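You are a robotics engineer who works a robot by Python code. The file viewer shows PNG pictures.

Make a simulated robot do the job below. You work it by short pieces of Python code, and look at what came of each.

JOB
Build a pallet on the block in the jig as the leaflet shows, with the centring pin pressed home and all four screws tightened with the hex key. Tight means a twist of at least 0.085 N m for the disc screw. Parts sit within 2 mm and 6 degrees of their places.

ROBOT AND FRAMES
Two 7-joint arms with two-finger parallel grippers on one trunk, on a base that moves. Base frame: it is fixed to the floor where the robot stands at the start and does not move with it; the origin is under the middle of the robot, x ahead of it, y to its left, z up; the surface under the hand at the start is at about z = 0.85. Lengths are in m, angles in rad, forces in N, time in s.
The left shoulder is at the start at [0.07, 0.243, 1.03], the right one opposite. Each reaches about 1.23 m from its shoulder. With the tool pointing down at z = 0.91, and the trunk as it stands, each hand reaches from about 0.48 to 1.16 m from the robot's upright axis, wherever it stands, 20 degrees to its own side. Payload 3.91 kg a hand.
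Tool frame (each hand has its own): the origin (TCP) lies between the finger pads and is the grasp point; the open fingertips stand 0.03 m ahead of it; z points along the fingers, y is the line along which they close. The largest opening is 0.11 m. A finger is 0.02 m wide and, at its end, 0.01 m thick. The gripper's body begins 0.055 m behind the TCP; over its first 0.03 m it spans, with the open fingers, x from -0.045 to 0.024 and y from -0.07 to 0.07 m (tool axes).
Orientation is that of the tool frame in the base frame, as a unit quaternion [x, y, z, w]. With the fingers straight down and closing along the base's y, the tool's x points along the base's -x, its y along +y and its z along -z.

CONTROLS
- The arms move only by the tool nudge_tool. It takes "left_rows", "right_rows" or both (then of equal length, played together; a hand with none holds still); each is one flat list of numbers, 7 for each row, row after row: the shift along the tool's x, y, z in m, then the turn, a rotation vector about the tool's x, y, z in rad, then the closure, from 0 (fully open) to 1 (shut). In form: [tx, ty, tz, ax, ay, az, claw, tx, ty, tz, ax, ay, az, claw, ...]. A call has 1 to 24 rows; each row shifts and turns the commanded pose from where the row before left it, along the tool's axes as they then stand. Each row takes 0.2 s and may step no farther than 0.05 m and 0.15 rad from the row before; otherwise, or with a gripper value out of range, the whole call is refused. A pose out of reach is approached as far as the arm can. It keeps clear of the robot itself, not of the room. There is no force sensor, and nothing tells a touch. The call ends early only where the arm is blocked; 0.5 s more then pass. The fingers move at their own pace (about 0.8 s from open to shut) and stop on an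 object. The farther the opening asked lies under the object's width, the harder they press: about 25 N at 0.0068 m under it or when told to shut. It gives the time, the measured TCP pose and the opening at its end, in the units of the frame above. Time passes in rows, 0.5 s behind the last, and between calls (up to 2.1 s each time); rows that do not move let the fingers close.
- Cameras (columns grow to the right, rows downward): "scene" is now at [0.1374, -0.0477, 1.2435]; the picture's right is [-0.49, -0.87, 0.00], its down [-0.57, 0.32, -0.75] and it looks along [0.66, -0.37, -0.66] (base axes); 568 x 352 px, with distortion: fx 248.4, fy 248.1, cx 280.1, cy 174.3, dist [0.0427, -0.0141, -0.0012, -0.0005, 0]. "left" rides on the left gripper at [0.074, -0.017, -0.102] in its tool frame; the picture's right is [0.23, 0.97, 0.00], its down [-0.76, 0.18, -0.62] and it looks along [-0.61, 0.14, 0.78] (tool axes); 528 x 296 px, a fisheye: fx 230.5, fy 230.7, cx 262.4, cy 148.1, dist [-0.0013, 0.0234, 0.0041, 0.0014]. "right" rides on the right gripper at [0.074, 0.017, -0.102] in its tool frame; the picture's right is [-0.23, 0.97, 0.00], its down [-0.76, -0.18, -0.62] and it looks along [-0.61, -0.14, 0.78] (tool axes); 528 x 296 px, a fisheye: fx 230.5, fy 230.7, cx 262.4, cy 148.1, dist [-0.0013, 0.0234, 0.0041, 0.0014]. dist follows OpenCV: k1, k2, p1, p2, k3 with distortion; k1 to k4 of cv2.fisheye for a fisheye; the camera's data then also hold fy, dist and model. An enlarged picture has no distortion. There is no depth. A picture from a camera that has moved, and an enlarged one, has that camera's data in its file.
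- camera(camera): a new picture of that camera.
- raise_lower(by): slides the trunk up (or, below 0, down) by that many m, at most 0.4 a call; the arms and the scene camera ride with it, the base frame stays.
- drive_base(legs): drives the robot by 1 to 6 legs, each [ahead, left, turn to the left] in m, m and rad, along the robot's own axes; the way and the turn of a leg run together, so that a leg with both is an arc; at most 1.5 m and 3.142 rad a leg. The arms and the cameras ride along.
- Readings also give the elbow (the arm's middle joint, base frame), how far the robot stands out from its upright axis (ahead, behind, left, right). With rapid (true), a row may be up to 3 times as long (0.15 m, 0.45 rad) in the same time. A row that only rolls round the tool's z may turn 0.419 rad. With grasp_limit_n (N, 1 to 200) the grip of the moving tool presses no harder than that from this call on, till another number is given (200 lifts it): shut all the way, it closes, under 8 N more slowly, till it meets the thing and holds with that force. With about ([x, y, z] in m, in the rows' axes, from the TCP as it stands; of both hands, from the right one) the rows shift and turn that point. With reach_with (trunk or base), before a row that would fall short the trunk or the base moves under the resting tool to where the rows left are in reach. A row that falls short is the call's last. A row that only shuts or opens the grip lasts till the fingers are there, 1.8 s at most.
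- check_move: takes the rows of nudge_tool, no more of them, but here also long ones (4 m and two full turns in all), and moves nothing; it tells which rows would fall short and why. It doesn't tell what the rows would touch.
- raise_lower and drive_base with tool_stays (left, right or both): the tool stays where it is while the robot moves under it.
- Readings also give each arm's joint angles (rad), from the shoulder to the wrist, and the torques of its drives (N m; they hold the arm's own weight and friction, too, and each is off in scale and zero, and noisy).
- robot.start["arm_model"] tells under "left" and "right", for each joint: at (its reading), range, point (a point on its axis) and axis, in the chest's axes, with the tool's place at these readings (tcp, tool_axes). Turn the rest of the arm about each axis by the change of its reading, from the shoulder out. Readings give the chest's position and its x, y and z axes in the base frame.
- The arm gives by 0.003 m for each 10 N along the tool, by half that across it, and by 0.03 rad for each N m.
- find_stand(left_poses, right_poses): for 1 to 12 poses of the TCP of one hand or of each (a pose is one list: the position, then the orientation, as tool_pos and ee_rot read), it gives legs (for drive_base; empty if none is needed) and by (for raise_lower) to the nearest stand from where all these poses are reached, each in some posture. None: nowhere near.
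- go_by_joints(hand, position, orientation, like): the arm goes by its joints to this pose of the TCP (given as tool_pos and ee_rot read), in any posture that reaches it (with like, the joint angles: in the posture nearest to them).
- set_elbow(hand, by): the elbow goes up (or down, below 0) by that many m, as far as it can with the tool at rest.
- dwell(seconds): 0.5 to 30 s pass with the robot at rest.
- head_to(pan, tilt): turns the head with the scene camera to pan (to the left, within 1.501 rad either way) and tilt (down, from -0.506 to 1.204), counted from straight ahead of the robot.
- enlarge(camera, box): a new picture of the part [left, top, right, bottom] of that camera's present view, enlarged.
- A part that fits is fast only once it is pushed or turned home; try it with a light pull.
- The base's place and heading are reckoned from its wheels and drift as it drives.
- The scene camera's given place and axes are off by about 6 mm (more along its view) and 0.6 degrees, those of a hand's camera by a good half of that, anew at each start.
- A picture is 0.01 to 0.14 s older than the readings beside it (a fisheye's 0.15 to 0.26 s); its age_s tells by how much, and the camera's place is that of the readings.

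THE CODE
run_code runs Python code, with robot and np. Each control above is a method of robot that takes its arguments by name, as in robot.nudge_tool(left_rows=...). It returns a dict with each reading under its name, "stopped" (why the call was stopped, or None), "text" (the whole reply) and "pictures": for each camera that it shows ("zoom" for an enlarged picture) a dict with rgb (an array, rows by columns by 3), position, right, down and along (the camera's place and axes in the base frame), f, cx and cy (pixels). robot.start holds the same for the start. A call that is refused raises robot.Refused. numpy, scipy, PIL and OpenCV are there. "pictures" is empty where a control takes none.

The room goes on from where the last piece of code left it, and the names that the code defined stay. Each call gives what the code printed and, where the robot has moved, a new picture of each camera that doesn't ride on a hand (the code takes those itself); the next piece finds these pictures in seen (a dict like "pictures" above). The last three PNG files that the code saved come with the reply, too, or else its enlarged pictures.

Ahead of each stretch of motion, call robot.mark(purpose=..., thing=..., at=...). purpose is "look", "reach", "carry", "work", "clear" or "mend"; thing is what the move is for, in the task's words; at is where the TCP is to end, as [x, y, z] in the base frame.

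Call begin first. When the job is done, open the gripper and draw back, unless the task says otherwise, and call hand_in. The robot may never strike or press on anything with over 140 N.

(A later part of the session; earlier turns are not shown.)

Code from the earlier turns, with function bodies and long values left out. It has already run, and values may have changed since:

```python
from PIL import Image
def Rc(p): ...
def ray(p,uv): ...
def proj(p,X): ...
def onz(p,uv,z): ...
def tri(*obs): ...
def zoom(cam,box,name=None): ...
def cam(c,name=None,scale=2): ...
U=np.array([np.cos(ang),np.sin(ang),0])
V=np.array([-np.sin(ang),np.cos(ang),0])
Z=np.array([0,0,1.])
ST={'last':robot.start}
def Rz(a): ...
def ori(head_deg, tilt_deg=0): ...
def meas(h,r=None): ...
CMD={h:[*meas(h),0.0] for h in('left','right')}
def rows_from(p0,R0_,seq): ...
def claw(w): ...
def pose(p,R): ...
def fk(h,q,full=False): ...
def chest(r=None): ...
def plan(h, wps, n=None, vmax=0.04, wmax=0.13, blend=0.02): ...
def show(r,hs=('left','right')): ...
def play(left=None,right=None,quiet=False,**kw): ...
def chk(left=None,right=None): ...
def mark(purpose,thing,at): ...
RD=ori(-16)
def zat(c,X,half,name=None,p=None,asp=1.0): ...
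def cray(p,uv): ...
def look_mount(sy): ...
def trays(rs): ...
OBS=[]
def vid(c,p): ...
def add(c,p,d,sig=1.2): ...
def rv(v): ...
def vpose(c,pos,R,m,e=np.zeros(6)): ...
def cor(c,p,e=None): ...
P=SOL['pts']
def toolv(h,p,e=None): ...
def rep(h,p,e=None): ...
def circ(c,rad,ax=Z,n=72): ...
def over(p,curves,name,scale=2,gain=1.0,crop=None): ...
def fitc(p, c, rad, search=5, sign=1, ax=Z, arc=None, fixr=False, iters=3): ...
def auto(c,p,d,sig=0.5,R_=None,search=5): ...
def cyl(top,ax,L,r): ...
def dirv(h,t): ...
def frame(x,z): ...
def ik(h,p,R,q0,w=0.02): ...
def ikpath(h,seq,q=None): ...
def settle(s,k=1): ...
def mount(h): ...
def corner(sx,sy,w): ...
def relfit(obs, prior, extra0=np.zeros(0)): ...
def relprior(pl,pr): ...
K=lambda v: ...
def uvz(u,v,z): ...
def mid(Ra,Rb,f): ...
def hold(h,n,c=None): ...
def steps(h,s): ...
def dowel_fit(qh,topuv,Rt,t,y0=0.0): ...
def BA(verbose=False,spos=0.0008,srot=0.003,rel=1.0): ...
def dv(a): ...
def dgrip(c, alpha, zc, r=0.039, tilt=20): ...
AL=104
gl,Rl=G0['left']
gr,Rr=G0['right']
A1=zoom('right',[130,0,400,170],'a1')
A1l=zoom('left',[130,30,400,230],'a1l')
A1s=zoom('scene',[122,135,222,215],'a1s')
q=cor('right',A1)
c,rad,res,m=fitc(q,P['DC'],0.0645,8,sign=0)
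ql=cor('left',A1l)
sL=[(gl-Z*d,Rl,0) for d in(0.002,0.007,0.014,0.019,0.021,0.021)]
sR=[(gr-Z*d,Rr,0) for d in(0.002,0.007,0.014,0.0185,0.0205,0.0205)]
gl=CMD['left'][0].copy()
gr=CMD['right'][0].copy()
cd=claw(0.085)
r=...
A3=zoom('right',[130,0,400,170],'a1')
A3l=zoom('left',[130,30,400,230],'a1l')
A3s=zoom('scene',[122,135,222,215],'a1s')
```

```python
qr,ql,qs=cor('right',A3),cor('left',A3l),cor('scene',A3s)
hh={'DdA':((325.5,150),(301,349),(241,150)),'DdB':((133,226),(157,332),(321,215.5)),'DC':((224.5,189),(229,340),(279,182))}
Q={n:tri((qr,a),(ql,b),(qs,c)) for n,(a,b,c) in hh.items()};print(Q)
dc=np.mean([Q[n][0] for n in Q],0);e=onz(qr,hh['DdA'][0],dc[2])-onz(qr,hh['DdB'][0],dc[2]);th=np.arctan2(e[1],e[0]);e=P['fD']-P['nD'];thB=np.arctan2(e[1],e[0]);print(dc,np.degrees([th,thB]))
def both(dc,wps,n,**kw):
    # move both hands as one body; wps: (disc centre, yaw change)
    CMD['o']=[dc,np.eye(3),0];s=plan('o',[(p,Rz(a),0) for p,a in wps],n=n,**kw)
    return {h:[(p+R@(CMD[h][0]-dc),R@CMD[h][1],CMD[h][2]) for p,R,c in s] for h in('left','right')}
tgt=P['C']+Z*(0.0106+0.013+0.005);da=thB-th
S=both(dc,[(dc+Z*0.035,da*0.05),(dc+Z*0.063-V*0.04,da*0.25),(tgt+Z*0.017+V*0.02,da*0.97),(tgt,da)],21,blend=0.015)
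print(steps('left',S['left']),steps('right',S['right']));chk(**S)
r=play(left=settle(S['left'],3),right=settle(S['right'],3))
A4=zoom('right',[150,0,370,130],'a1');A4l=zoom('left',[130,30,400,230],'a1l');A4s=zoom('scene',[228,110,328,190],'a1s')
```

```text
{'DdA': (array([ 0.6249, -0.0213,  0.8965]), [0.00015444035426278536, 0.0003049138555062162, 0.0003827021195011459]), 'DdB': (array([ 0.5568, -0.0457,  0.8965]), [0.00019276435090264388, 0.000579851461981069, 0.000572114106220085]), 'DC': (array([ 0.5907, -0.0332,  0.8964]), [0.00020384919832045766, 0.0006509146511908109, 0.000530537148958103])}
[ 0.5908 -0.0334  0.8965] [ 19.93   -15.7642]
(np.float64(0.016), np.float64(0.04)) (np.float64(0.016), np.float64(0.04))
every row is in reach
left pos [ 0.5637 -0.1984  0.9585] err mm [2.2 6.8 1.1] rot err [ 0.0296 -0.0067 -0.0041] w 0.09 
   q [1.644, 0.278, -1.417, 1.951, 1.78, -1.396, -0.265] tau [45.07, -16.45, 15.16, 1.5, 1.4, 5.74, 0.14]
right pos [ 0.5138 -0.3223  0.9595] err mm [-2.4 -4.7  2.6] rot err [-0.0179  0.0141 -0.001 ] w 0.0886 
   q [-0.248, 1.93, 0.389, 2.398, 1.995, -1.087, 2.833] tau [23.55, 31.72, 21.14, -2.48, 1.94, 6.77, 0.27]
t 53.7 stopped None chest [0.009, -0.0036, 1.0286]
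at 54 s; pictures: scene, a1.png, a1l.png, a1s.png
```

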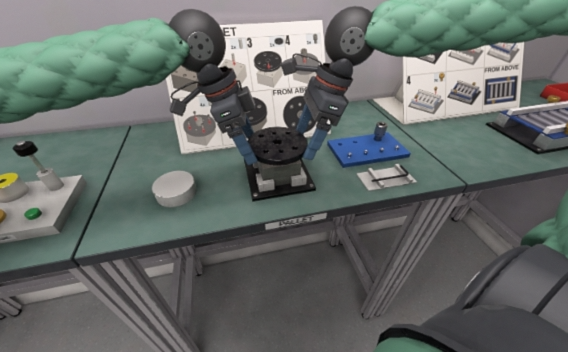

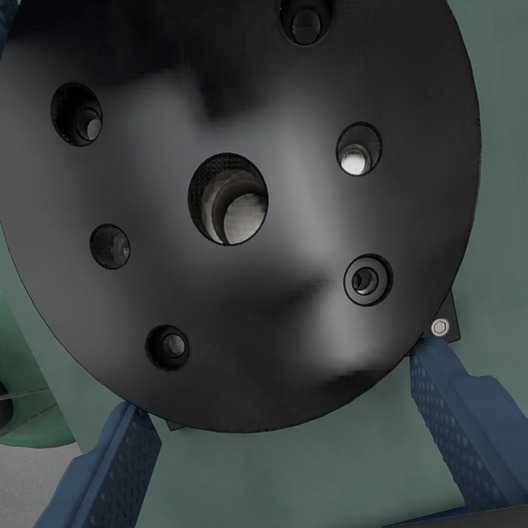

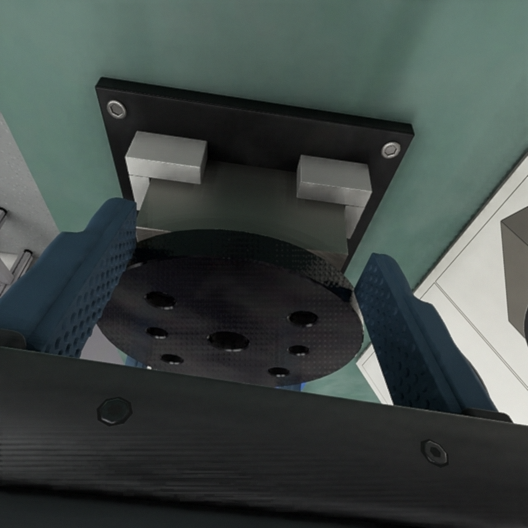

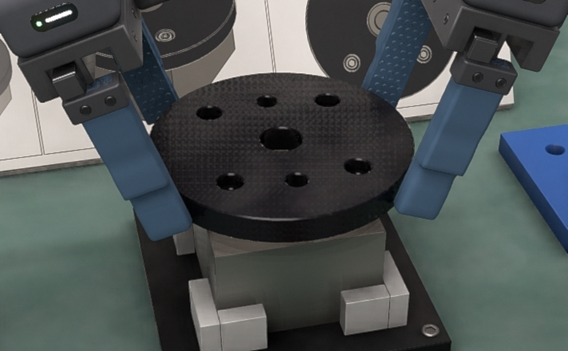

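```python
A4f=zoom('right',[275,25,325,75],'a4f');A4n=zoom('right',[185,60,245,110],'a4n');A4w=zoom('right',[20,0,500,200],'a4w')
```

```text
at 54 s; pictures: a4f.png, a4n.png, a4w.png
```

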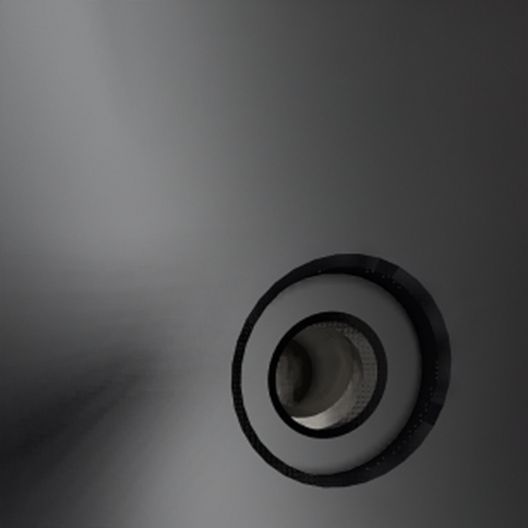

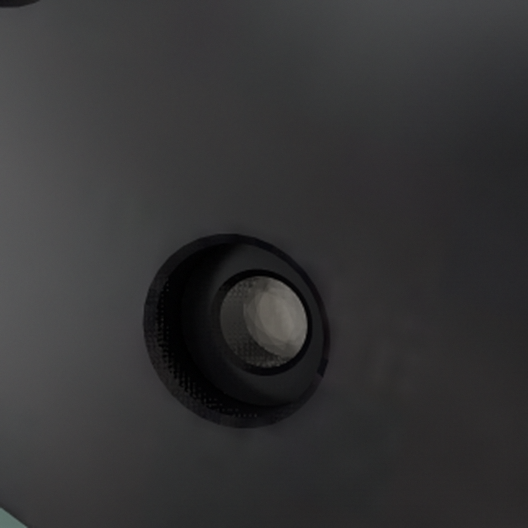

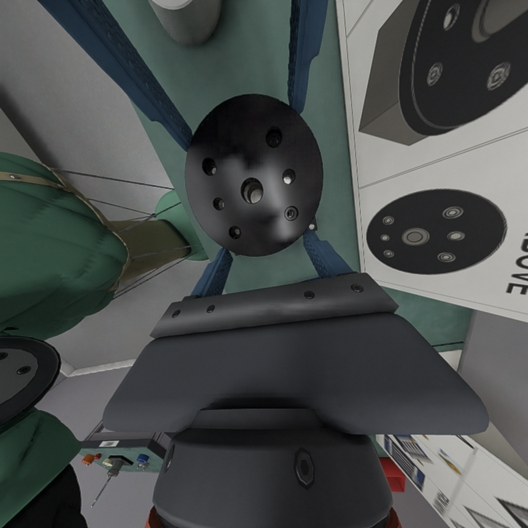

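```python
def zon(c,p,uv,half,name=None):
    o,d=ray(p,uv);raw=cam(c);u,v=proj(raw,o+d*0.2)[0];W,Hh=(568,352) if c=='scene' else (528,296)
    return zoom(c,[max(0,u-half),max(0,v-half),min(W,u+half),min(Hh,v+half)],name)
A4f=zon('right',A4,(358,149),20);A4n=zon('right',A4,(110,246),20);A4c=zon('right',A4,(228,199),22)
for n,p in(('a4f',A4f),('a4n',A4n),('a4c',A4c)): Image.fromarray((255*(p['rgb']/255.)**0.6).astype(np.uint8)).save(n+'.png')
```

```text
at 54 s; pictures: a4f.png, a4n.png, a4c.png
```

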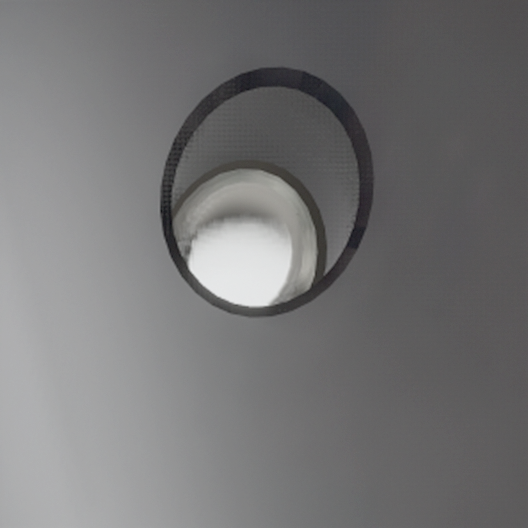

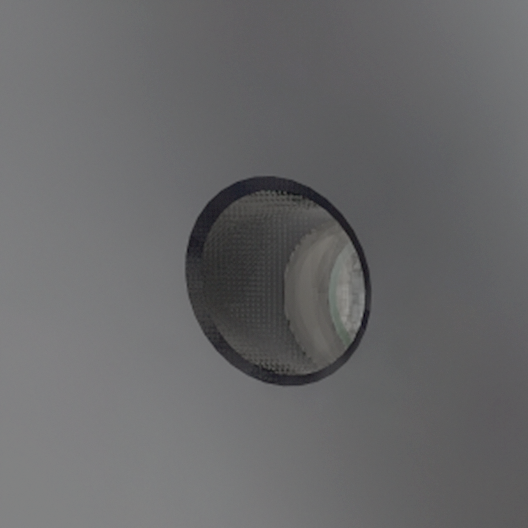

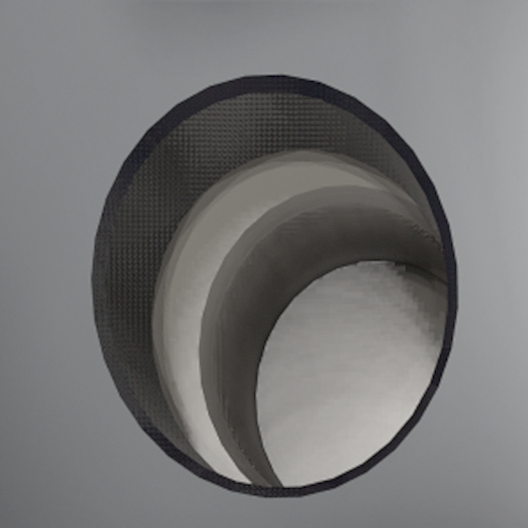

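```python
add('right',A4,{'EC':(228.5,199),'EfD':(358.5,149),'EnD':(110,246),'EnL':(77,114),'EfR':(368.5,279.5),'EnR':(167.5,347.5),'jFR':(440,327)},0.8)
add('left',A4l,{'EnL':(160,299),'EfL':(303,318),'EnD':(157,332),'EfD':(299,350),'EC':(228,340),'EnR':(172,359),'EfR':(279,371),'jNL':(116,109),'jFL':(391,150)},1.0)
add('scene',A4s,{'EC':(282,138),'EfL':(209,113),'EfD':(267,101),'EfR':(327,100),'EnL':(230,181),'EnD':(296,179),'EnR':(358,166),'jNR':(430,330),'h1':(555,149),'tFL':(500,135)},1.0)
BA()
for n in('C','fD','nD','fL','fR','nL','nR'):print(n,np.round((P['E'+n]-P[n])*1e3,2))
ims=[]
for p,n in((A4f,'fD'),(A4n,'nD'),(A4c,'C')):
    q=cor('right',p);q['rgb']=(255*(p['rgb']/255.)**0.6).astype(np.uint8);rr=0.0108 if n=='C' else 0.0059
    cv=[circ(P['E'+n],rr,n=40),circ(P['E'+n]-Z*0.0125,rr-0.0007,n=40)]+([circ(P[n],0.0108,n=50)] if n=='C' else [circ(P[n]+Z*0.0106,0.004,n=40),circ(P[n]+Z*0.0096,0.005,n=40)])
    over(q,cv,'o'+n,2,1,(80,50,470,500))
```

```text
rms 0.45 bad []
C [-0.8  -1.02 28.36]
fD [-1.22 -1.6  28.45]
nD [-0.75 -0.56 28.62]
fL [-0.72 -1.54 28.59]
fR [-1.4  -1.38 27.9 ]
nL [-0.47 -0.72 28.62]
nR [-1.2  -0.64 28.23]
at 54 s; pictures: ofD.png, onD.png, oC.png
```

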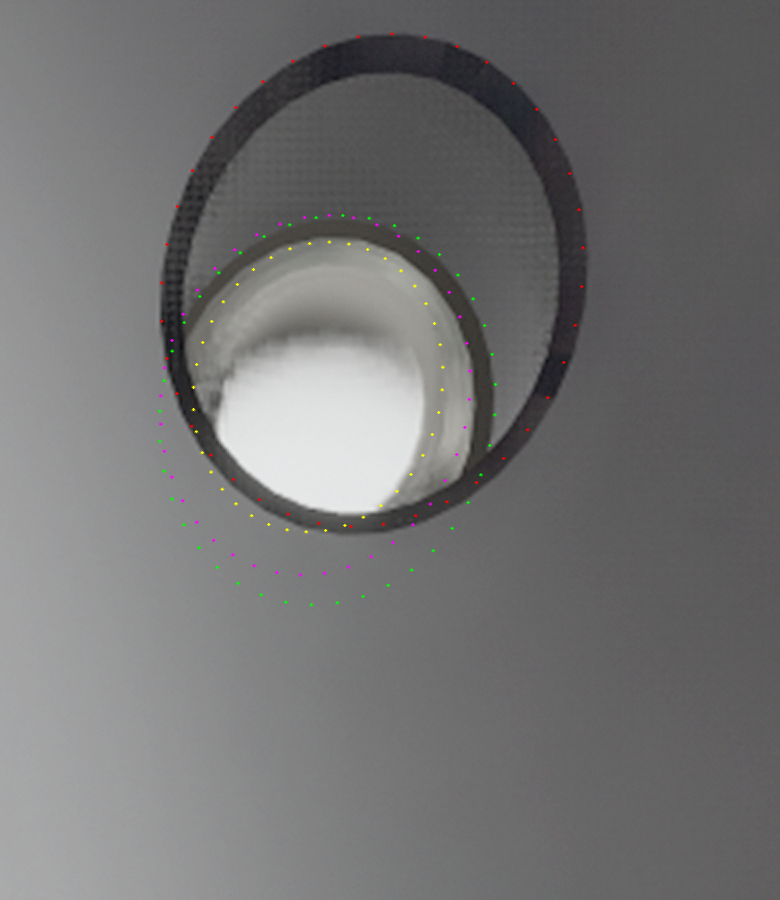

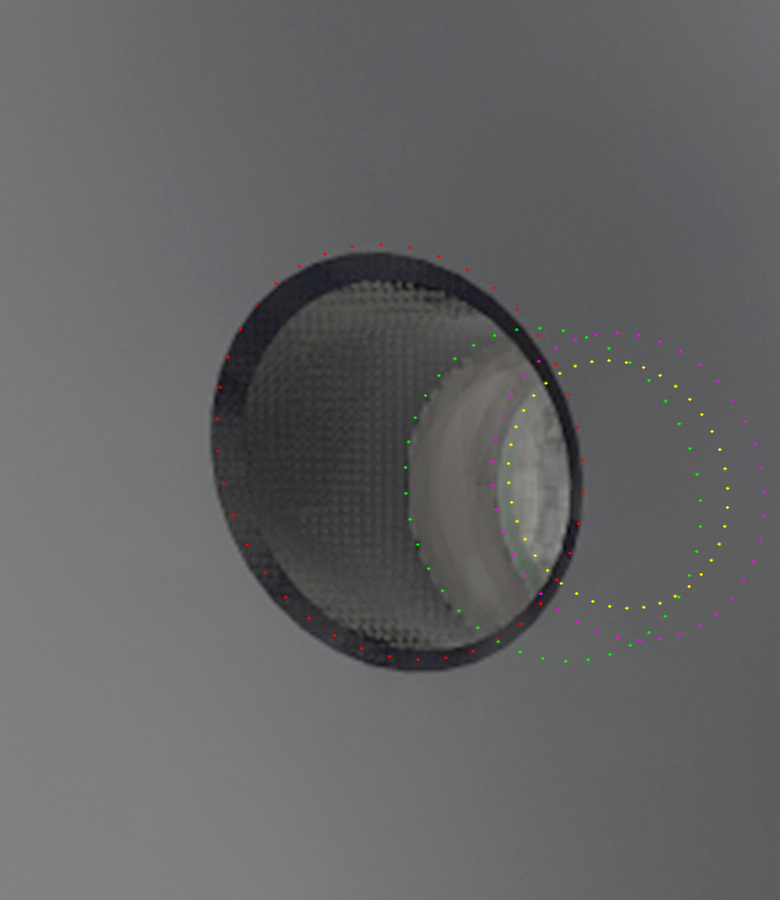

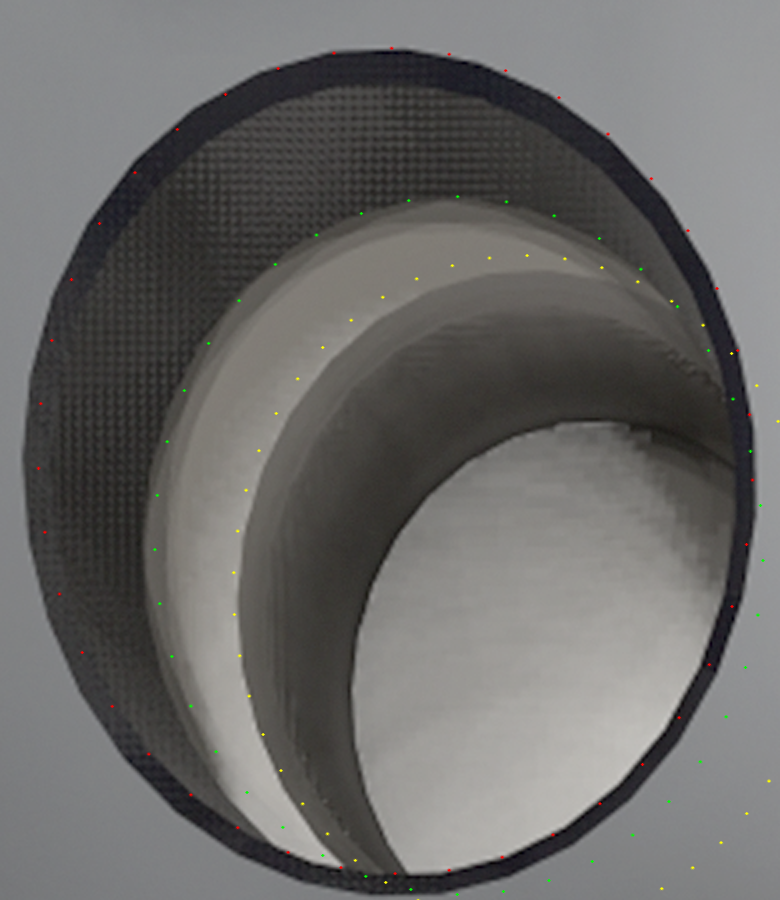

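```python
dc=P['EC'].copy();sh=U*0.00075+V*0.001;da=np.radians(0.65)
def rigid(dc,lst): return {h:[(dc+d+Rz(a)@(CMD[h][0]-dc),Rz(a)@CMD[h][1],CMD[h][2]) for d,a in lst] for h in('left','right')}
S=rigid(dc,[(sh-Z*d,da) for d in(0.001,0.0025,0.004,0.0055,0.007,0.009,0.009,0.009)]);dc=dc+sh-Z*0.009
mark('work','disc',S['left'][-1][0]-Z*0.007)
r=play(**S)
A5f=zon('right',A4,(358,149),20);A5n=zon('right',A4,(110,246),20);A5s=zoom('scene',[228,110,328,190],'a1s')
for n,p in(('a4f',A5f),('a4n',A5n)): Image.fromarray((255*(p['rgb']/255.)**0.6).astype(np.uint8)).save(n+'.png')
```

```text
left pos [ 0.5634 -0.1976  0.9498] err mm [1.5 6.6 1.4] rot err [ 0.0296 -0.0092  0.0025] w 0.09 
   q [1.634, 0.281, -1.424, 1.958, 1.765, -1.388, -0.251] tau [44.2, -18.62, 15.36, 1.71, 1.31, 5.66, -0.11]
right pos [ 0.5155 -0.3226  0.949 ] err mm [-2.4 -5.6  1.1] rot err [-0.0212  0.015   0.0023] w 0.0886 
   q [-0.265, 1.932, 0.386, 2.398, 1.983, -1.073, 2.817] tau [23.76, 31.44, 20.81, -1.99, 1.96, 6.38, 0.13]
t 55.4 stopped None chest [0.0089, -0.0036, 1.0286]
at 55 s; pictures: scene, a1s.png, a4f.png, a4n.png
```

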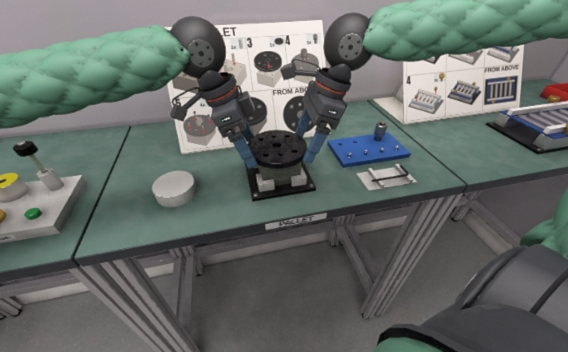

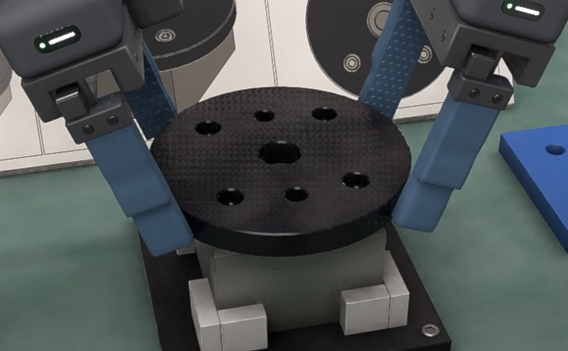

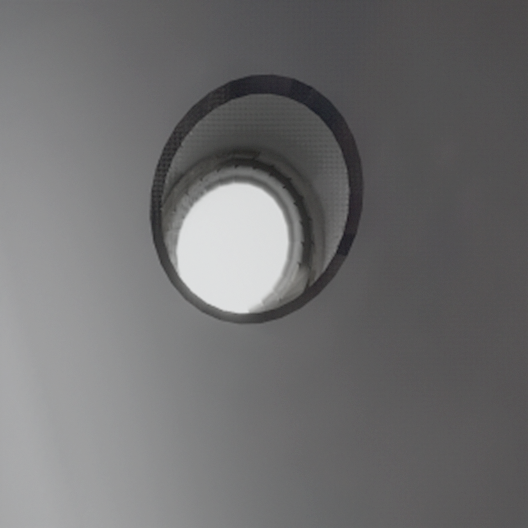

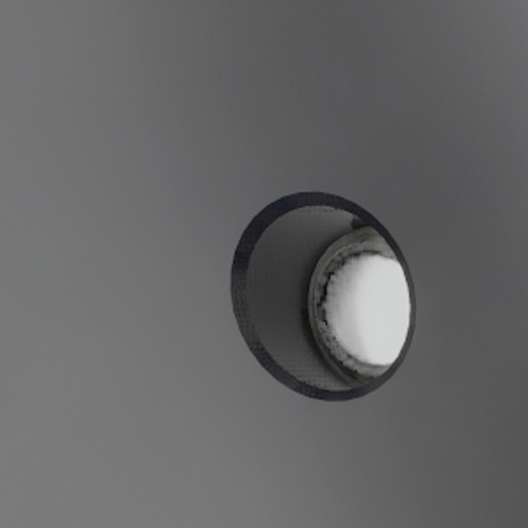

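```python
S=rigid(dc,[(-Z*d,0) for d in(0.002,0.0045,0.0065,0.008,0.008,0.008)])
r=play(**S)
A6l=zoom('left',[130,30,400,230],'a1l');A6s=zoom('scene',[228,110,328,190],'a1s');A6=zoom('right',[150,0,370,130],'a1')
```

```text
left pos [ 0.5633 -0.1983  0.9451] err mm [1.4 5.9 4.7] rot err [ 0.0254 -0.0077 -0.002 ] w 0.09 
   q [1.625, 0.283, -1.429, 1.96, 1.754, -1.382, -0.257] tau [38.13, -18.72, 14.45, -0.83, 1.08, 5.81, -0.11]
right pos [ 0.5149 -0.322   0.944 ] err mm [-3.  -5.   4.1] rot err [-0.0177  0.0111 -0.0038] w 0.0886 
   q [-0.274, 1.932, 0.377, 2.4, 1.97, -1.059, 2.82] tau [21.63, 32.05, 19.69, -0.04, 1.85, 6.47, 0.07]
t 56.7 stopped None chest [0.0078, -0.0034, 1.0297]
at 57 s; pictures: scene, a1l.png, a1s.png, a1.png
```

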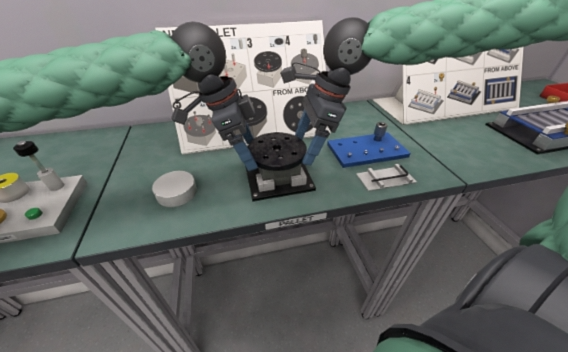

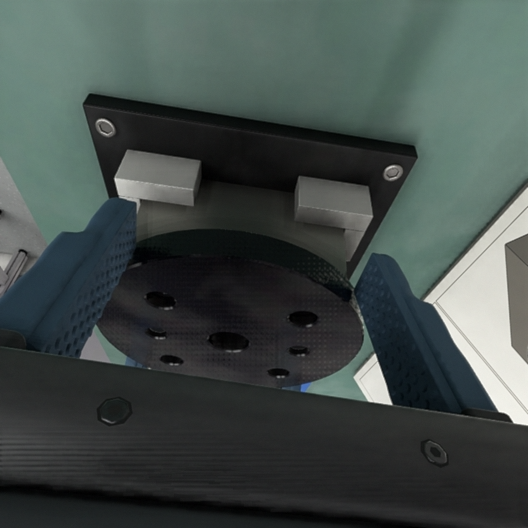

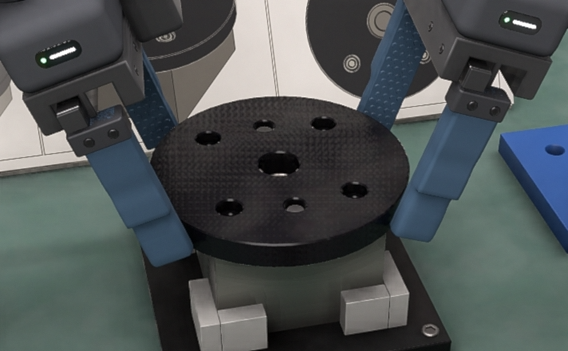

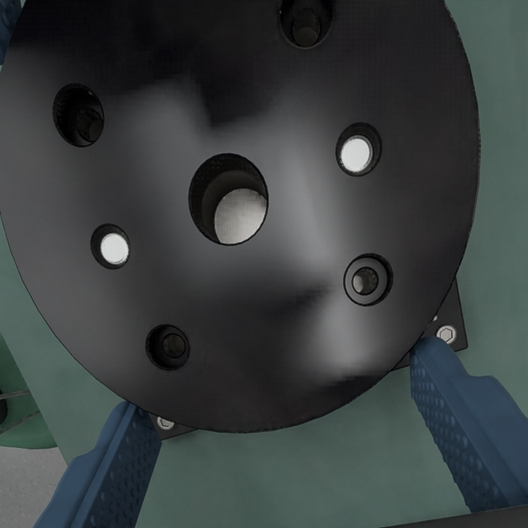

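```python
al=AL-35;Rl,Rr=CMD['left'][1],CMD['right'][1]
gl=CMD['left'][0]+dv(al)*0.006+Z*0.002;gr=CMD['right'][0]-dv(al)*0.006+Z*0.002
mark('clear','disc',gr+Z*0.04-dv(al)*0.02)
play(left=[(gl-dv(al)*0.003,Rl,claw(0.095)),(gl,Rl,0),(gl+dv(al)*0.003,Rl,0)],right=[(gr+dv(al)*0.003,Rr,claw(0.095)),(gr,Rr,0),(gr-dv(al)*0.003,Rr,0)])
OFF=np.array([-0.0018,0.002,0.002])
g=P['pin']+Z*(0.03-0.018)-OFF;c0=claw(0.045)
mark('reach','centring pin',g)
RLp=ori(-108,28);pLp=uvz(0.595,0.065,0.975)
sL=plan('left',[(gl+dv(al)*0.035+Z*0.025,Rl,0),(pLp,RLp,0)],n=9);sL=settle(sL,14)
sR=settle(plan('right',[(gr-dv(al)*0.03+Z*0.04,Rr,0),(g+Z*0.075+V*0.03,mid(Rr,RD,0.93),c0),(g+Z*0.035,RD,c0),(g,RD,c0)],n=21,blend=0.012),2)
print(steps('left',sL),steps('right',sR))
r=play(left=sL,right=sR)
r=robot.dwell(seconds=0.5);ST['last']=r
B1=zoom('right',[170,0,370,190],'b1');B1s=zoom('scene',[335,110,420,170],'b1s');B1l=zoom('left',[170,60,350,180],'b1l')
```

```text
left pos [ 0.5634 -0.1956  0.9434] err mm [-1.7  0.2  1. ] rot err [-0.0007  0.0011 -0.004 ] w 0.1102 
   q [1.613, 0.295, -1.421, 1.969, 1.752, -1.365, -0.26] tau [44.5, -0.07, 10.78, 0.23, -0.17, 0.6, -0.36]
right pos [ 0.5135 -0.3241  0.9448] err mm [-1.1  1.3  2.9] rot err [-0.0013  0.0047 -0.0015] w 0.1096 
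   q [-0.255, 1.906, 0.367, 2.405, 1.967, -1.065, 2.815] tau [20.18, 30.78, 15.33, -4.36, 0.39, 0.54, 0.14]
t 58.3 stopped None chest [0.0081, -0.0036, 1.0296]
(np.float64(0.016), np.float64(0.036)) (np.float64(0.032), np.float64(0.108))
left pos [ 0.5886 -0.1001  0.9766] err mm [-1.4  0.4  1.6] rot err [ 0.0053  0.0063 -0.0037] w 0.1102 
   q [1.573, 0.508, -1.332, 2.044, 1.843, -1.325, -0.344] tau [42.63, 1.12, 8.27, -1.93, -0.1, 0.8, -0.18]
right pos [ 0.522  -0.5637  0.9211] err mm [-0.5  2.   2.7] rot err [-0.0037  0.0025 -0.0017] w 0.0455 
   q [-0.119, 1.403, 0.412, 2.171, 1.588, -1.904, 0.838] tau [18.24, 41.5, 17.16, 1.96, 0.23, 0.19, 0.16]
t 63.1 stopped None chest [0.0075, -0.004, 1.0312]
at 64 s; pictures: scene, b1.png, b1s.png, b1l.png
```

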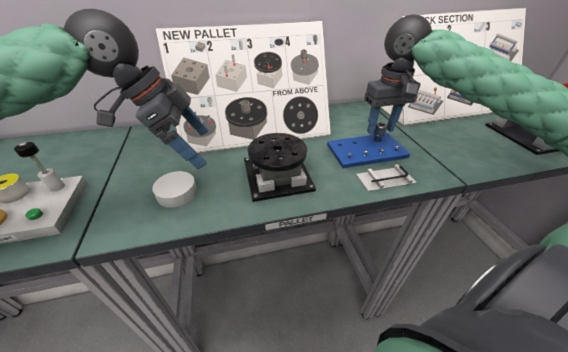

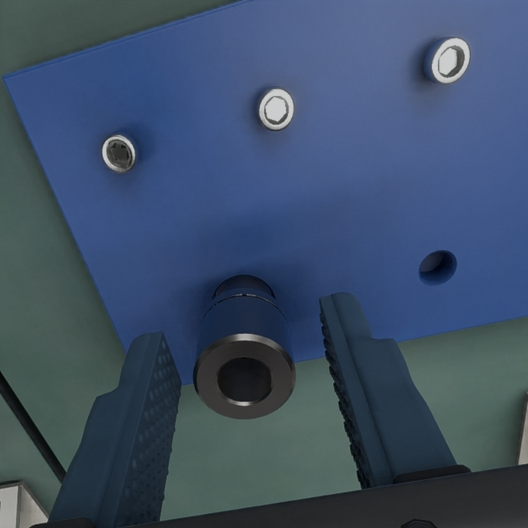

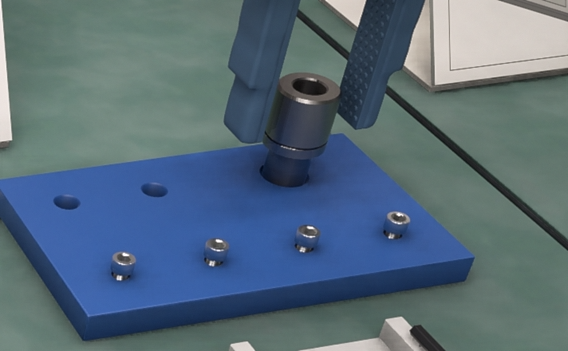

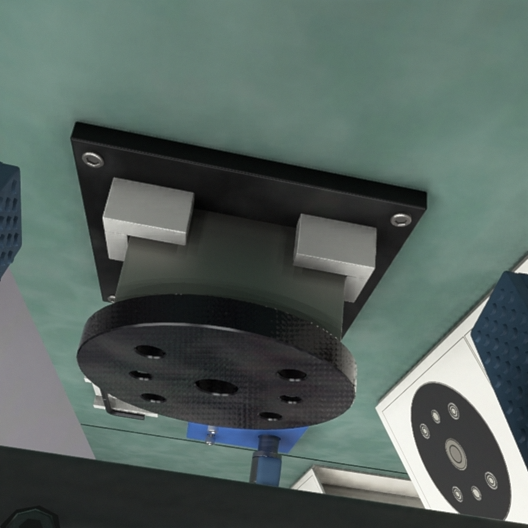

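```python
print(r['right_elbow'],r['left_elbow'])
add('right',B1,{'s4':(118,153),'s3':(276,108),'s2':(451,59),'pin':(244,381),'h2':(437.5,267),'tNR':(3,77)},1.0)
add('scene',B1s,{'pin':(309,86),'s1':(123,258),'s2':(217,244),'s3':(308,231),'s4':(398,218),'h1':(66,201),'h2':(153,189),'tNL':(85,317),'tNR':(474,257),'tFR':(343,133)},1.0)
add('left',B1l,{'jNL':(93,159),'jFL':(401,219),'FnL':(150,351),'FfL':(291,374),'FnD':(141,375),'FfD':(291,399),'FC':(216,387),'FnR':(153,398),'FfR':(270,416)},1.2)
add('scene',A6s,{'FC':(279,163),'FfL':(208,138),'FfD':(264,125.5),'FfR':(323,123),'FnL':(229,207),'FnD':(294,204),'FnR':(354,189.5),'jNR':(430,330),'h1':(555,150),'tFL':(501,136)},1.0)
add('right',A6,{'FC':(228.5,198.5),'FfD':(358.5,149),'FnD':(110,246),'FnL':(78,115),'FfR':(368.5,279.5),'FnR':(167.5,347),'jFR':(446,335),'jNR':(165,421)},0.8)
BA()
for n in('C','fD','nD','fL','fR','nL','nR'):print(n,np.round((P['F'+n]-P[n])*1e3,2))
t,Rt=rep('right',B1);print('pin top in tool',Rt.T@(P['pin']-t),P['pin'])
q=cor('right',B1);print(fitc(q,P['pin'],0.0075,4,sign=1),fitc(q,P['pin']-Z*0.001,0.0145,4,sign=0))
qs=cor('scene',B1s)
over(qs,[circ(P['pin']-Z*d,rr,n=36) for d,rr in((0.001,0.0142),(0.025,0.0142),(0.031,0.0135),(0.047,0.01))],'o1',5,1.5,(240,60,370,200))
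```

```text
[0.0948, -0.7783, 0.951] [0.56, 0.4757, 1.0409]
rms 0.45 bad []
C [ 0.31  0.14 14.64]
fD [-0.02 -0.05 14.44]
nD [ 0.24  0.08 14.74]
fL [-0.39 -0.09 14.56]
fR [-0.04  0.02 14.57]
nL [ 0.26 -0.12 14.49]
nR [ 0.33  0.13 14.63]
tool by view [ 0.5206 -0.5632  0.9187] minus cmd mm [-1.8  2.5  0.3] rot [-0.0017  0.0007 -0.0044] tip [ 0.5206 -0.5633  0.8887]
pin top in tool [-0.0008 -0.001   0.0105] [ 0.5211 -0.5644  0.9082]
(array([ 0.5209, -0.5644,  0.9082]), np.float64(0.007447969323150874), 7.680081546110416e-05, 79) (array([ 0.5212, -0.5645,  0.9072]), np.float64(0.014229954416812768), 6.627904939877135e-05, 80)
at 64 s; pictures: o1.png
```

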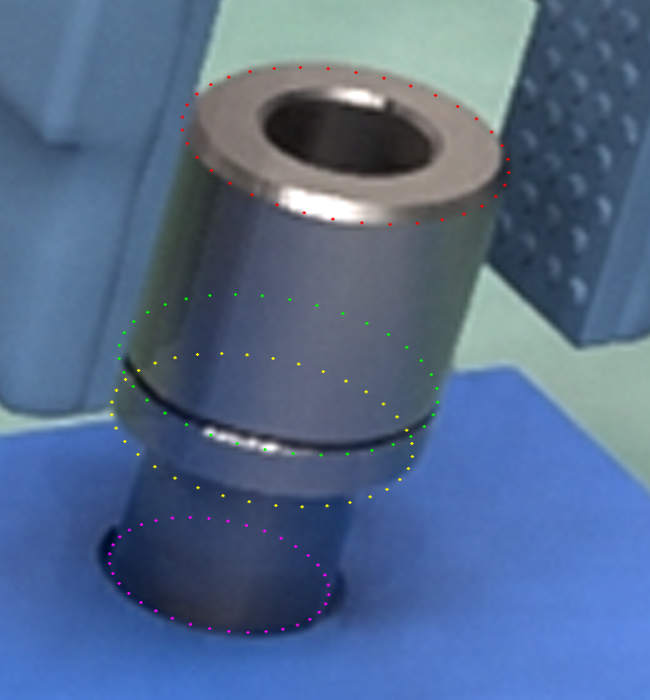

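```python
g=CMD['right'][0]+RD@np.array([-0.0006,-0.001,0])
r=play(right=[(g,RD,claw(0.034)),(g,RD,claw(0.034)),(g,RD,1.0)],grasp_limit_n=200)
tg=P['FC']+Z*(0.0695+0.005)-np.array([-0.0015,0.0015,0.001])
mark('carry','centring pin',tg-Z*0.034)
r=play(right=[(g+Z*d,RD,1) for d in(0.002,0.005,0.009,0.014,0.02)])
if 0.02<r['right_width']<0.03:
    s=plan('right',[(g+Z*0.06,RD,1),(g+Z*0.1+V*0.05,RD,1),(tg+Z*0.016-V*0.03,RD,1),(tg,RD,1)],blend=0.012,vmax=0.035)
    r=play(right=settle(s,1));r=robot.dwell(seconds=0.5);ST['last']=r
    B2=zoom('right',[180,0,350,150],'b1');B2s=zoom('scene',[238,108,318,178],'b1s');B2l=zoom('left',[190,90,320,190],'b1l')
```

```text
right pos [ 0.522  -0.566   0.9214] err mm [-0.8  0.9  3. ] rot err [-0.0014  0.0042 -0.0037] w 0.0283 
   q [-0.117, 1.401, 0.414, 2.166, 1.588, -1.906, 0.834] tau [17.18, 41.19, 18.72, 1.43, 0.28, -0.05, 0.14]
t 64.5 stopped None chest [0.0076, -0.0039, 1.0312]
right pos [ 0.5218 -0.5645  0.9411] err mm [-1.   2.4  2.7] rot err [-0.0014  0.0042 -0.0037] w 0.0282 
   q [-0.094, 1.426, 0.417, 2.161, 1.623, -1.916, 0.843] tau [18.24, 42.54, 17.52, 0.82, 0.2, 0.03, 0.09]
t 65.9 stopped None chest [0.0076, -0.0038, 1.0312]
right pos [ 0.5405 -0.2586  1.0033] err mm [-0.   1.7  2.2] rot err [-0.0014  0.0042 -0.0017] w 0.0282 
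   q [-0.436, 2.264, 0.642, 2.309, 2.1, -1.234, 1.297] tau [27.91, 20.85, 14.76, -9.12, 0.22, 0.2, 0.06]
t 69.4 stopped None chest [0.0092, -0.0021, 1.0291]
at 70 s; pictures: scene, b1.png, b1s.png, b1l.png
```

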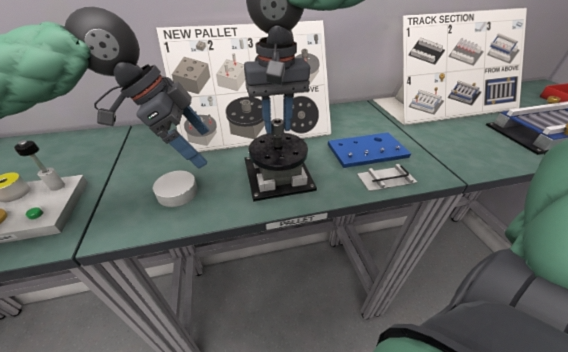

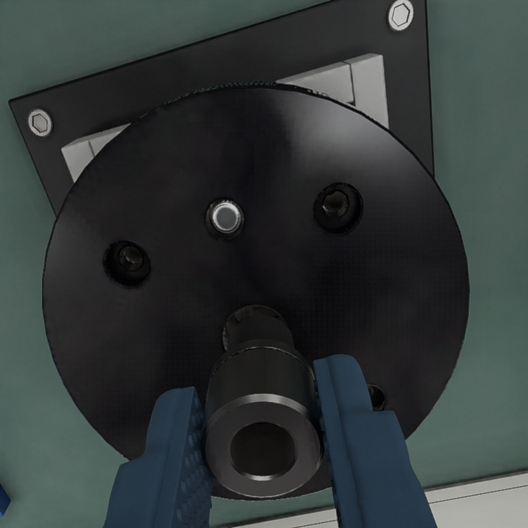

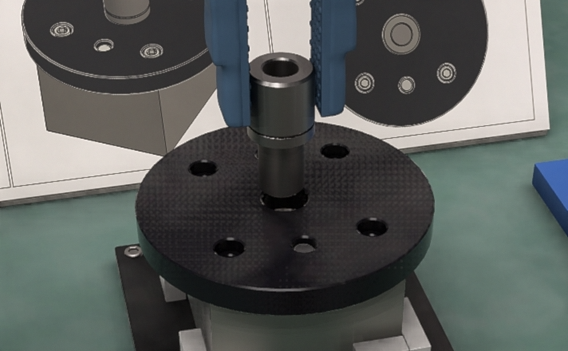

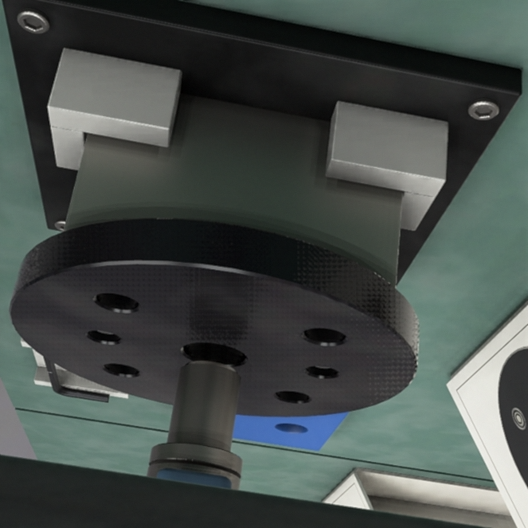

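```python
add('right',B2,{'jNR':(39,123),'jNL':(401,14),'FnD':(225,218),'FnL':(338,207),'FnR':(127,263),'pT':(260,450)},1.0)
add('scene',B2s,{'FfL':(203,168),'FfR':(335,151),'FnL':(229,246),'FnD':(304,243.5),'FnR':(372,226.5),'jFL':(133,252),'pT':(280,68)},1.0)
add('left',B2l,{'jNL':(33,21),'jFL':(484,110),'FnL':(116,303),'FfL':(325,336),'FnD':(104,337),'FfD':(322,372),'FC':(214,354),'FnR':(122,370),'FfR':(293,397),'h2':(291,428)},1.5)
BA();t,Rt=rep('right',B2);print(P['pT']-P['FC'],Rt.T@(P['pT']-t),Rt[:,2])
B2l2=zon('left',B2l,(205,395),25);B2s2=zon('scene',B2s,(282,170),18)
def pincv(top,ax): return [circ(top+ax*d,rr,-ax,n=30) for d,rr in((0.03,0.0135),(0.057,0.0099))]+[circ(P['FC'],0.0108,n=40)]
cv=pincv(P['pT'],Rt[:,2])
for c,p,n in(('left',B2l2,'o1'),('scene',B2s2,'o2')):
    q=cor(c,p);q['rgb']=(255*(p['rgb']/255.)**0.6).astype(np.uint8);over(q,cv,n,2)
```

```text
rms 0.87 bad [('left', 'h2', array([ 13. , -14.2]))]
tool by view [ 0.5393 -0.2578  1.0017] minus cmd mm [-1.2  2.5  0.6] rot [-0.0017  0.0043 -0.0044] tip [ 0.5391 -0.2579  0.9717]
[0.0014 0.0003 0.0623] [-0.0016 -0.0008  0.0126] [-0.0043 -0.0017 -1.    ]
at 70 s; pictures: o1.png, o2.png
```

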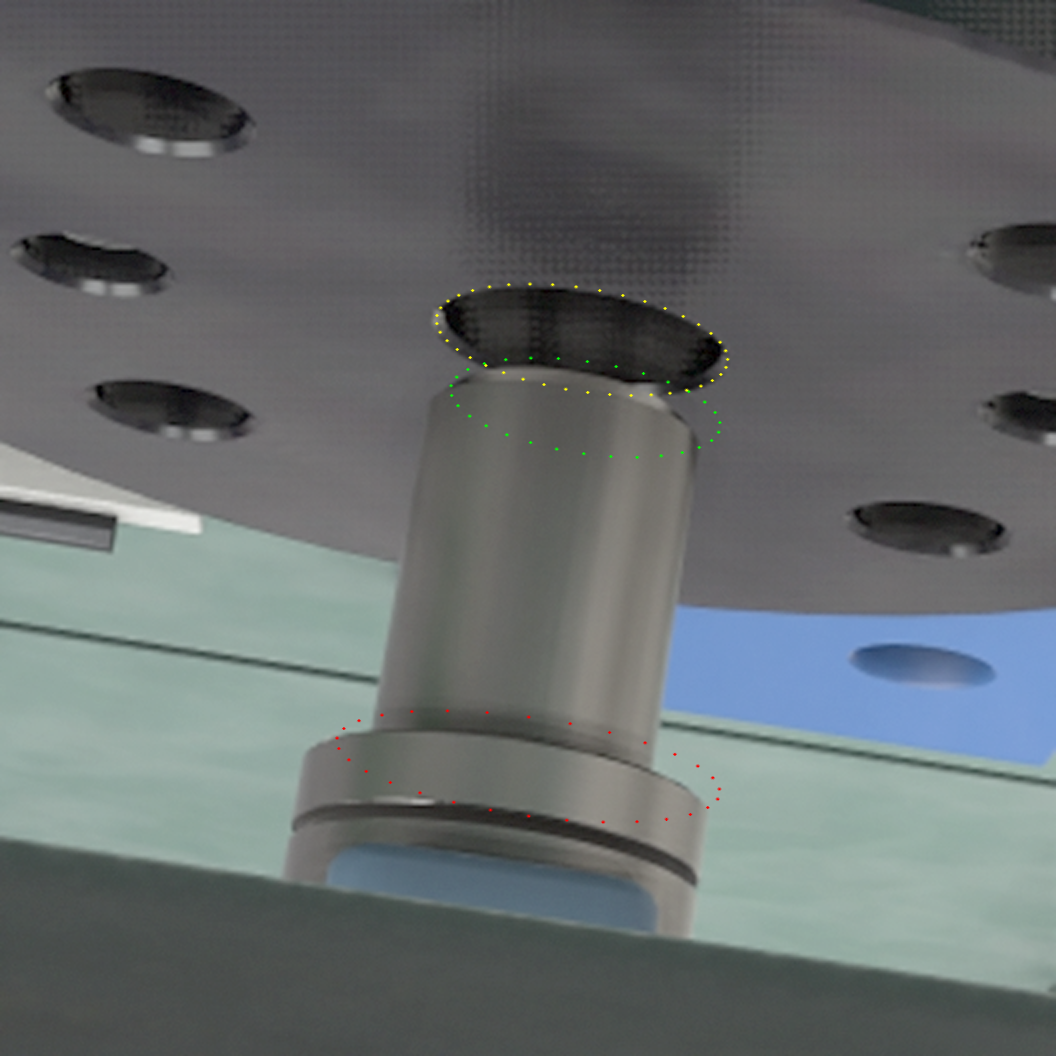

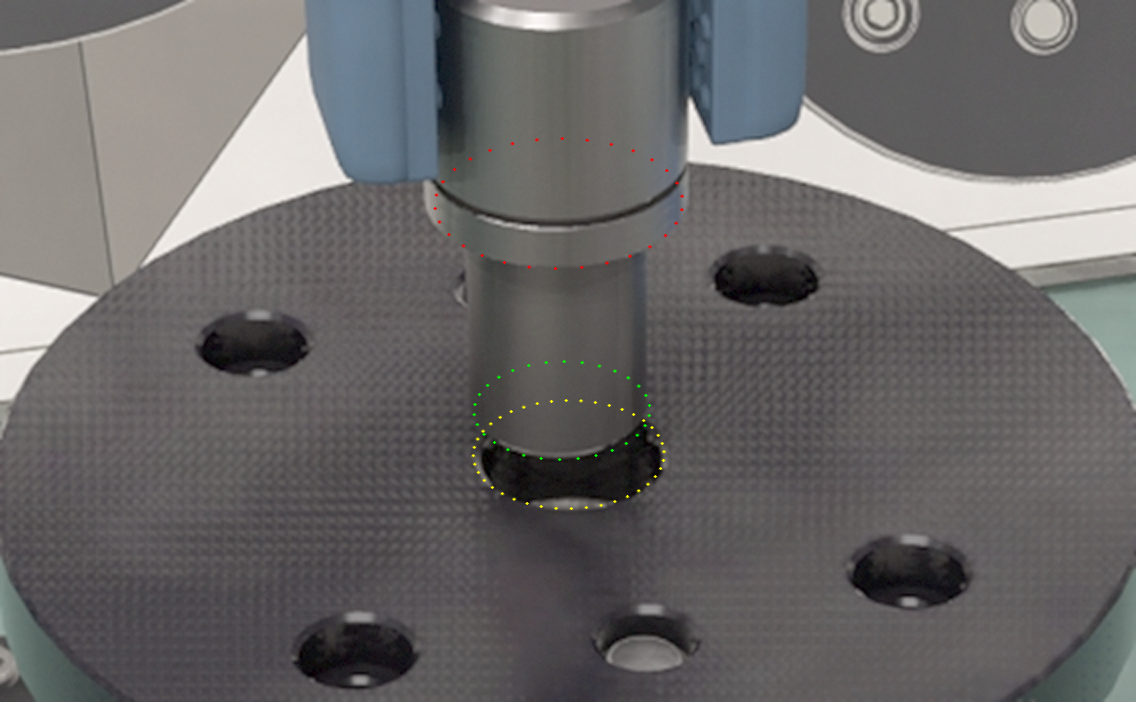

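```python
OBS[:]=[o if not(o[0]==vid('left',B2l) and o[1]=='h2') else (o[0],'h1',o[2],o[3]) for o in OBS]
add('left',B2l2,{'pF':(282,211),'pS':(253,392)},1.5);add('scene',B2s2,{'pF':(279.2,203),'pS':(278.5,100)},1.5)
BA();t,Rt=rep('right',B2)
for n in('pF','pS','pT'): d=P[n]-P['FC'];print(n,np.round(np.array([d@U,d@V,d[2]])*1e3,2),Rt.T@(P[n]-t))
```

```text
rms 1.48 bad [('left', 'h1', array([ 22. , -29.5]))]
tool by view [ 0.5393 -0.2578  1.0018] minus cmd mm [-1.2  2.5  0.7] rot [-0.0018  0.0043 -0.0045] tip [ 0.5391 -0.2579  0.9718]
pF [-0.32  1.08  6.81] [-0.0003 -0.0002  0.0681]
pS [-0.26  0.96 33.69] [-0.0002 -0.0004  0.0412]
pT [ 1.14  0.69 62.48] [-0.0015 -0.0008  0.0124]
at 70 s; pictures: none, as the robot has not moved
```

```python
OBS[:]=[o for o in OBS if not(o[0]==vid('left',B2l) and o[1]=='h1')];BA()
d=(P['pF']-P['FC'])*[1,1,0];print(d)
g=CMD['right'][0]-d*1.1;zpin0=g[2]
mark('work','centring pin',g-Z*0.034)
r=play(right=[(g-Z*d,RD,1) for d in(0.002,0.004,0.006,0.008,0.011,0.015,0.019,0.023,0.026)])
B3l=zoom('left',[190,90,320,190],'b1l')
```

```text
rms 0.45 bad []
[-0.0001  0.0012  0.    ]
right pos [ 0.5386 -0.2607  0.9803] err mm [-2.   0.9  5.2] rot err [ 0.0006  0.004  -0.0017] w 0.0282 
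   q [-0.469, 2.258, 0.63, 2.325, 2.056, -1.204, 1.316] tau [26.87, 20.19, 13.28, -5.55, 0.36, -0.04, -0.06]
t 72.0 stopped None chest [0.0092, -0.0019, 1.0291]
at 72 s; pictures: scene, b1l.png
```

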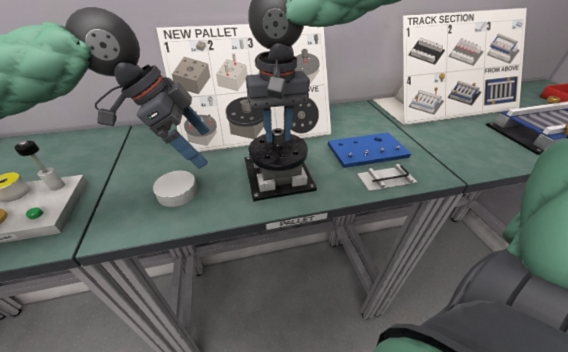

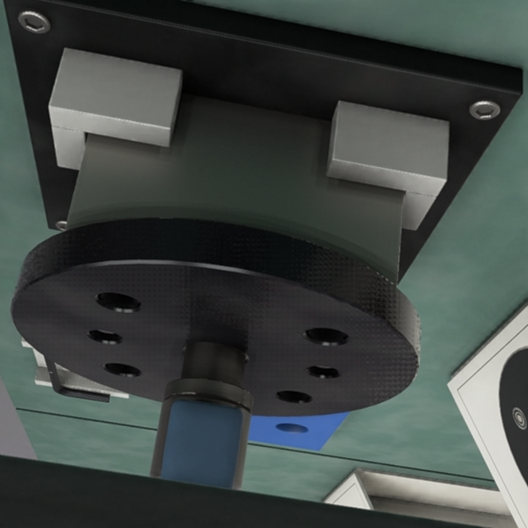

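```python
g=CMD['right'][0].copy()
r=play(right=[(g-Z*d,RD,1) for d in(0.002,0.005,0.008,0.011,0.013,0.013)])
B4l=zon('left',B2l,(205,385),25,'b4l');B4s=zon('scene',B2s,(282,170),18,'b4s')
```

```text
right pos [ 0.5394 -0.2597  0.9687] err mm [-1.2  1.9  6.6] rot err [ 0.0008  0.0059 -0.0037] w 0.0283 
   q [-0.485, 2.262, 0.621, 2.328, 2.04, -1.187, 1.321] tau [21.4, 20.4, 9.62, -5.49, -0.36, 0.56, 0.18]
t 73.3 stopped None chest [0.0085, -0.0013, 1.0294]
at 73 s; pictures: scene, b4l.png, b4s.png
```

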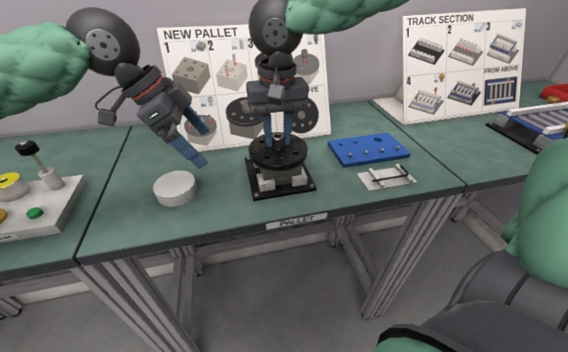

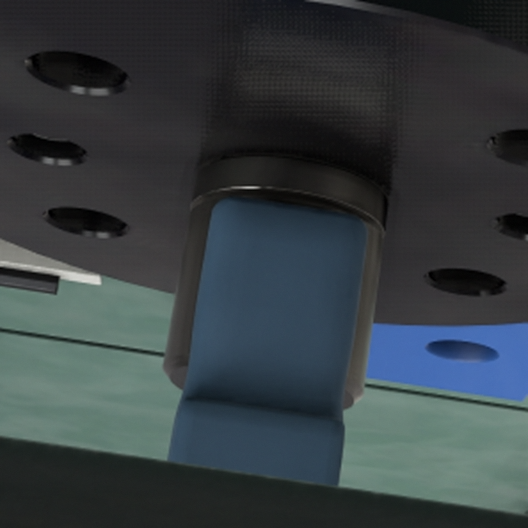

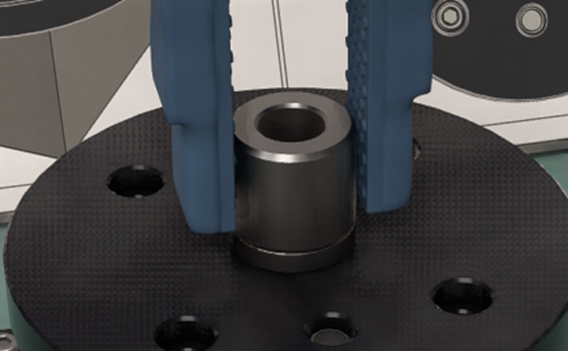

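```python
g=CMD['right'][0].copy()
r=play(right=[(g-Z*d,RD,1) for d in(0.002,0.004,0.005,0.005)])
B5l=zon('left',B2l,(205,385),25,'b4l');B5s=zon('scene',B2s,(282,170),18,'b4s')
for a,b in((B4l,B5l),(B4s,B5s)):
    q=cor('left' if a is B4l else 'scene',b);q['rgb']=(255*(b['rgb']/255.)**0.5).astype(np.uint8)
    over(q,[circ(P['FC'],0.0143,n=40),circ(P['FC']+Z*0.028,0.0143,n=40)],'o1' if a is B4l else 'o2',2)
```

```text
right pos [ 0.5392 -0.2595  0.9669] err mm [-1.4  2.1  9.8] rot err [ 0.0003  0.002  -0.0037] w 0.0285 
   q [-0.487, 2.262, 0.618, 2.33, 2.033, -1.18, 1.325] tau [20.63, 20.62, 8.69, -4.45, -0.3, 0.45, 0.14]
t 74.2 stopped None chest [0.0082, -0.0012, 1.0295]
at 74 s; pictures: scene, b4s.png, o1.png, o2.png
```

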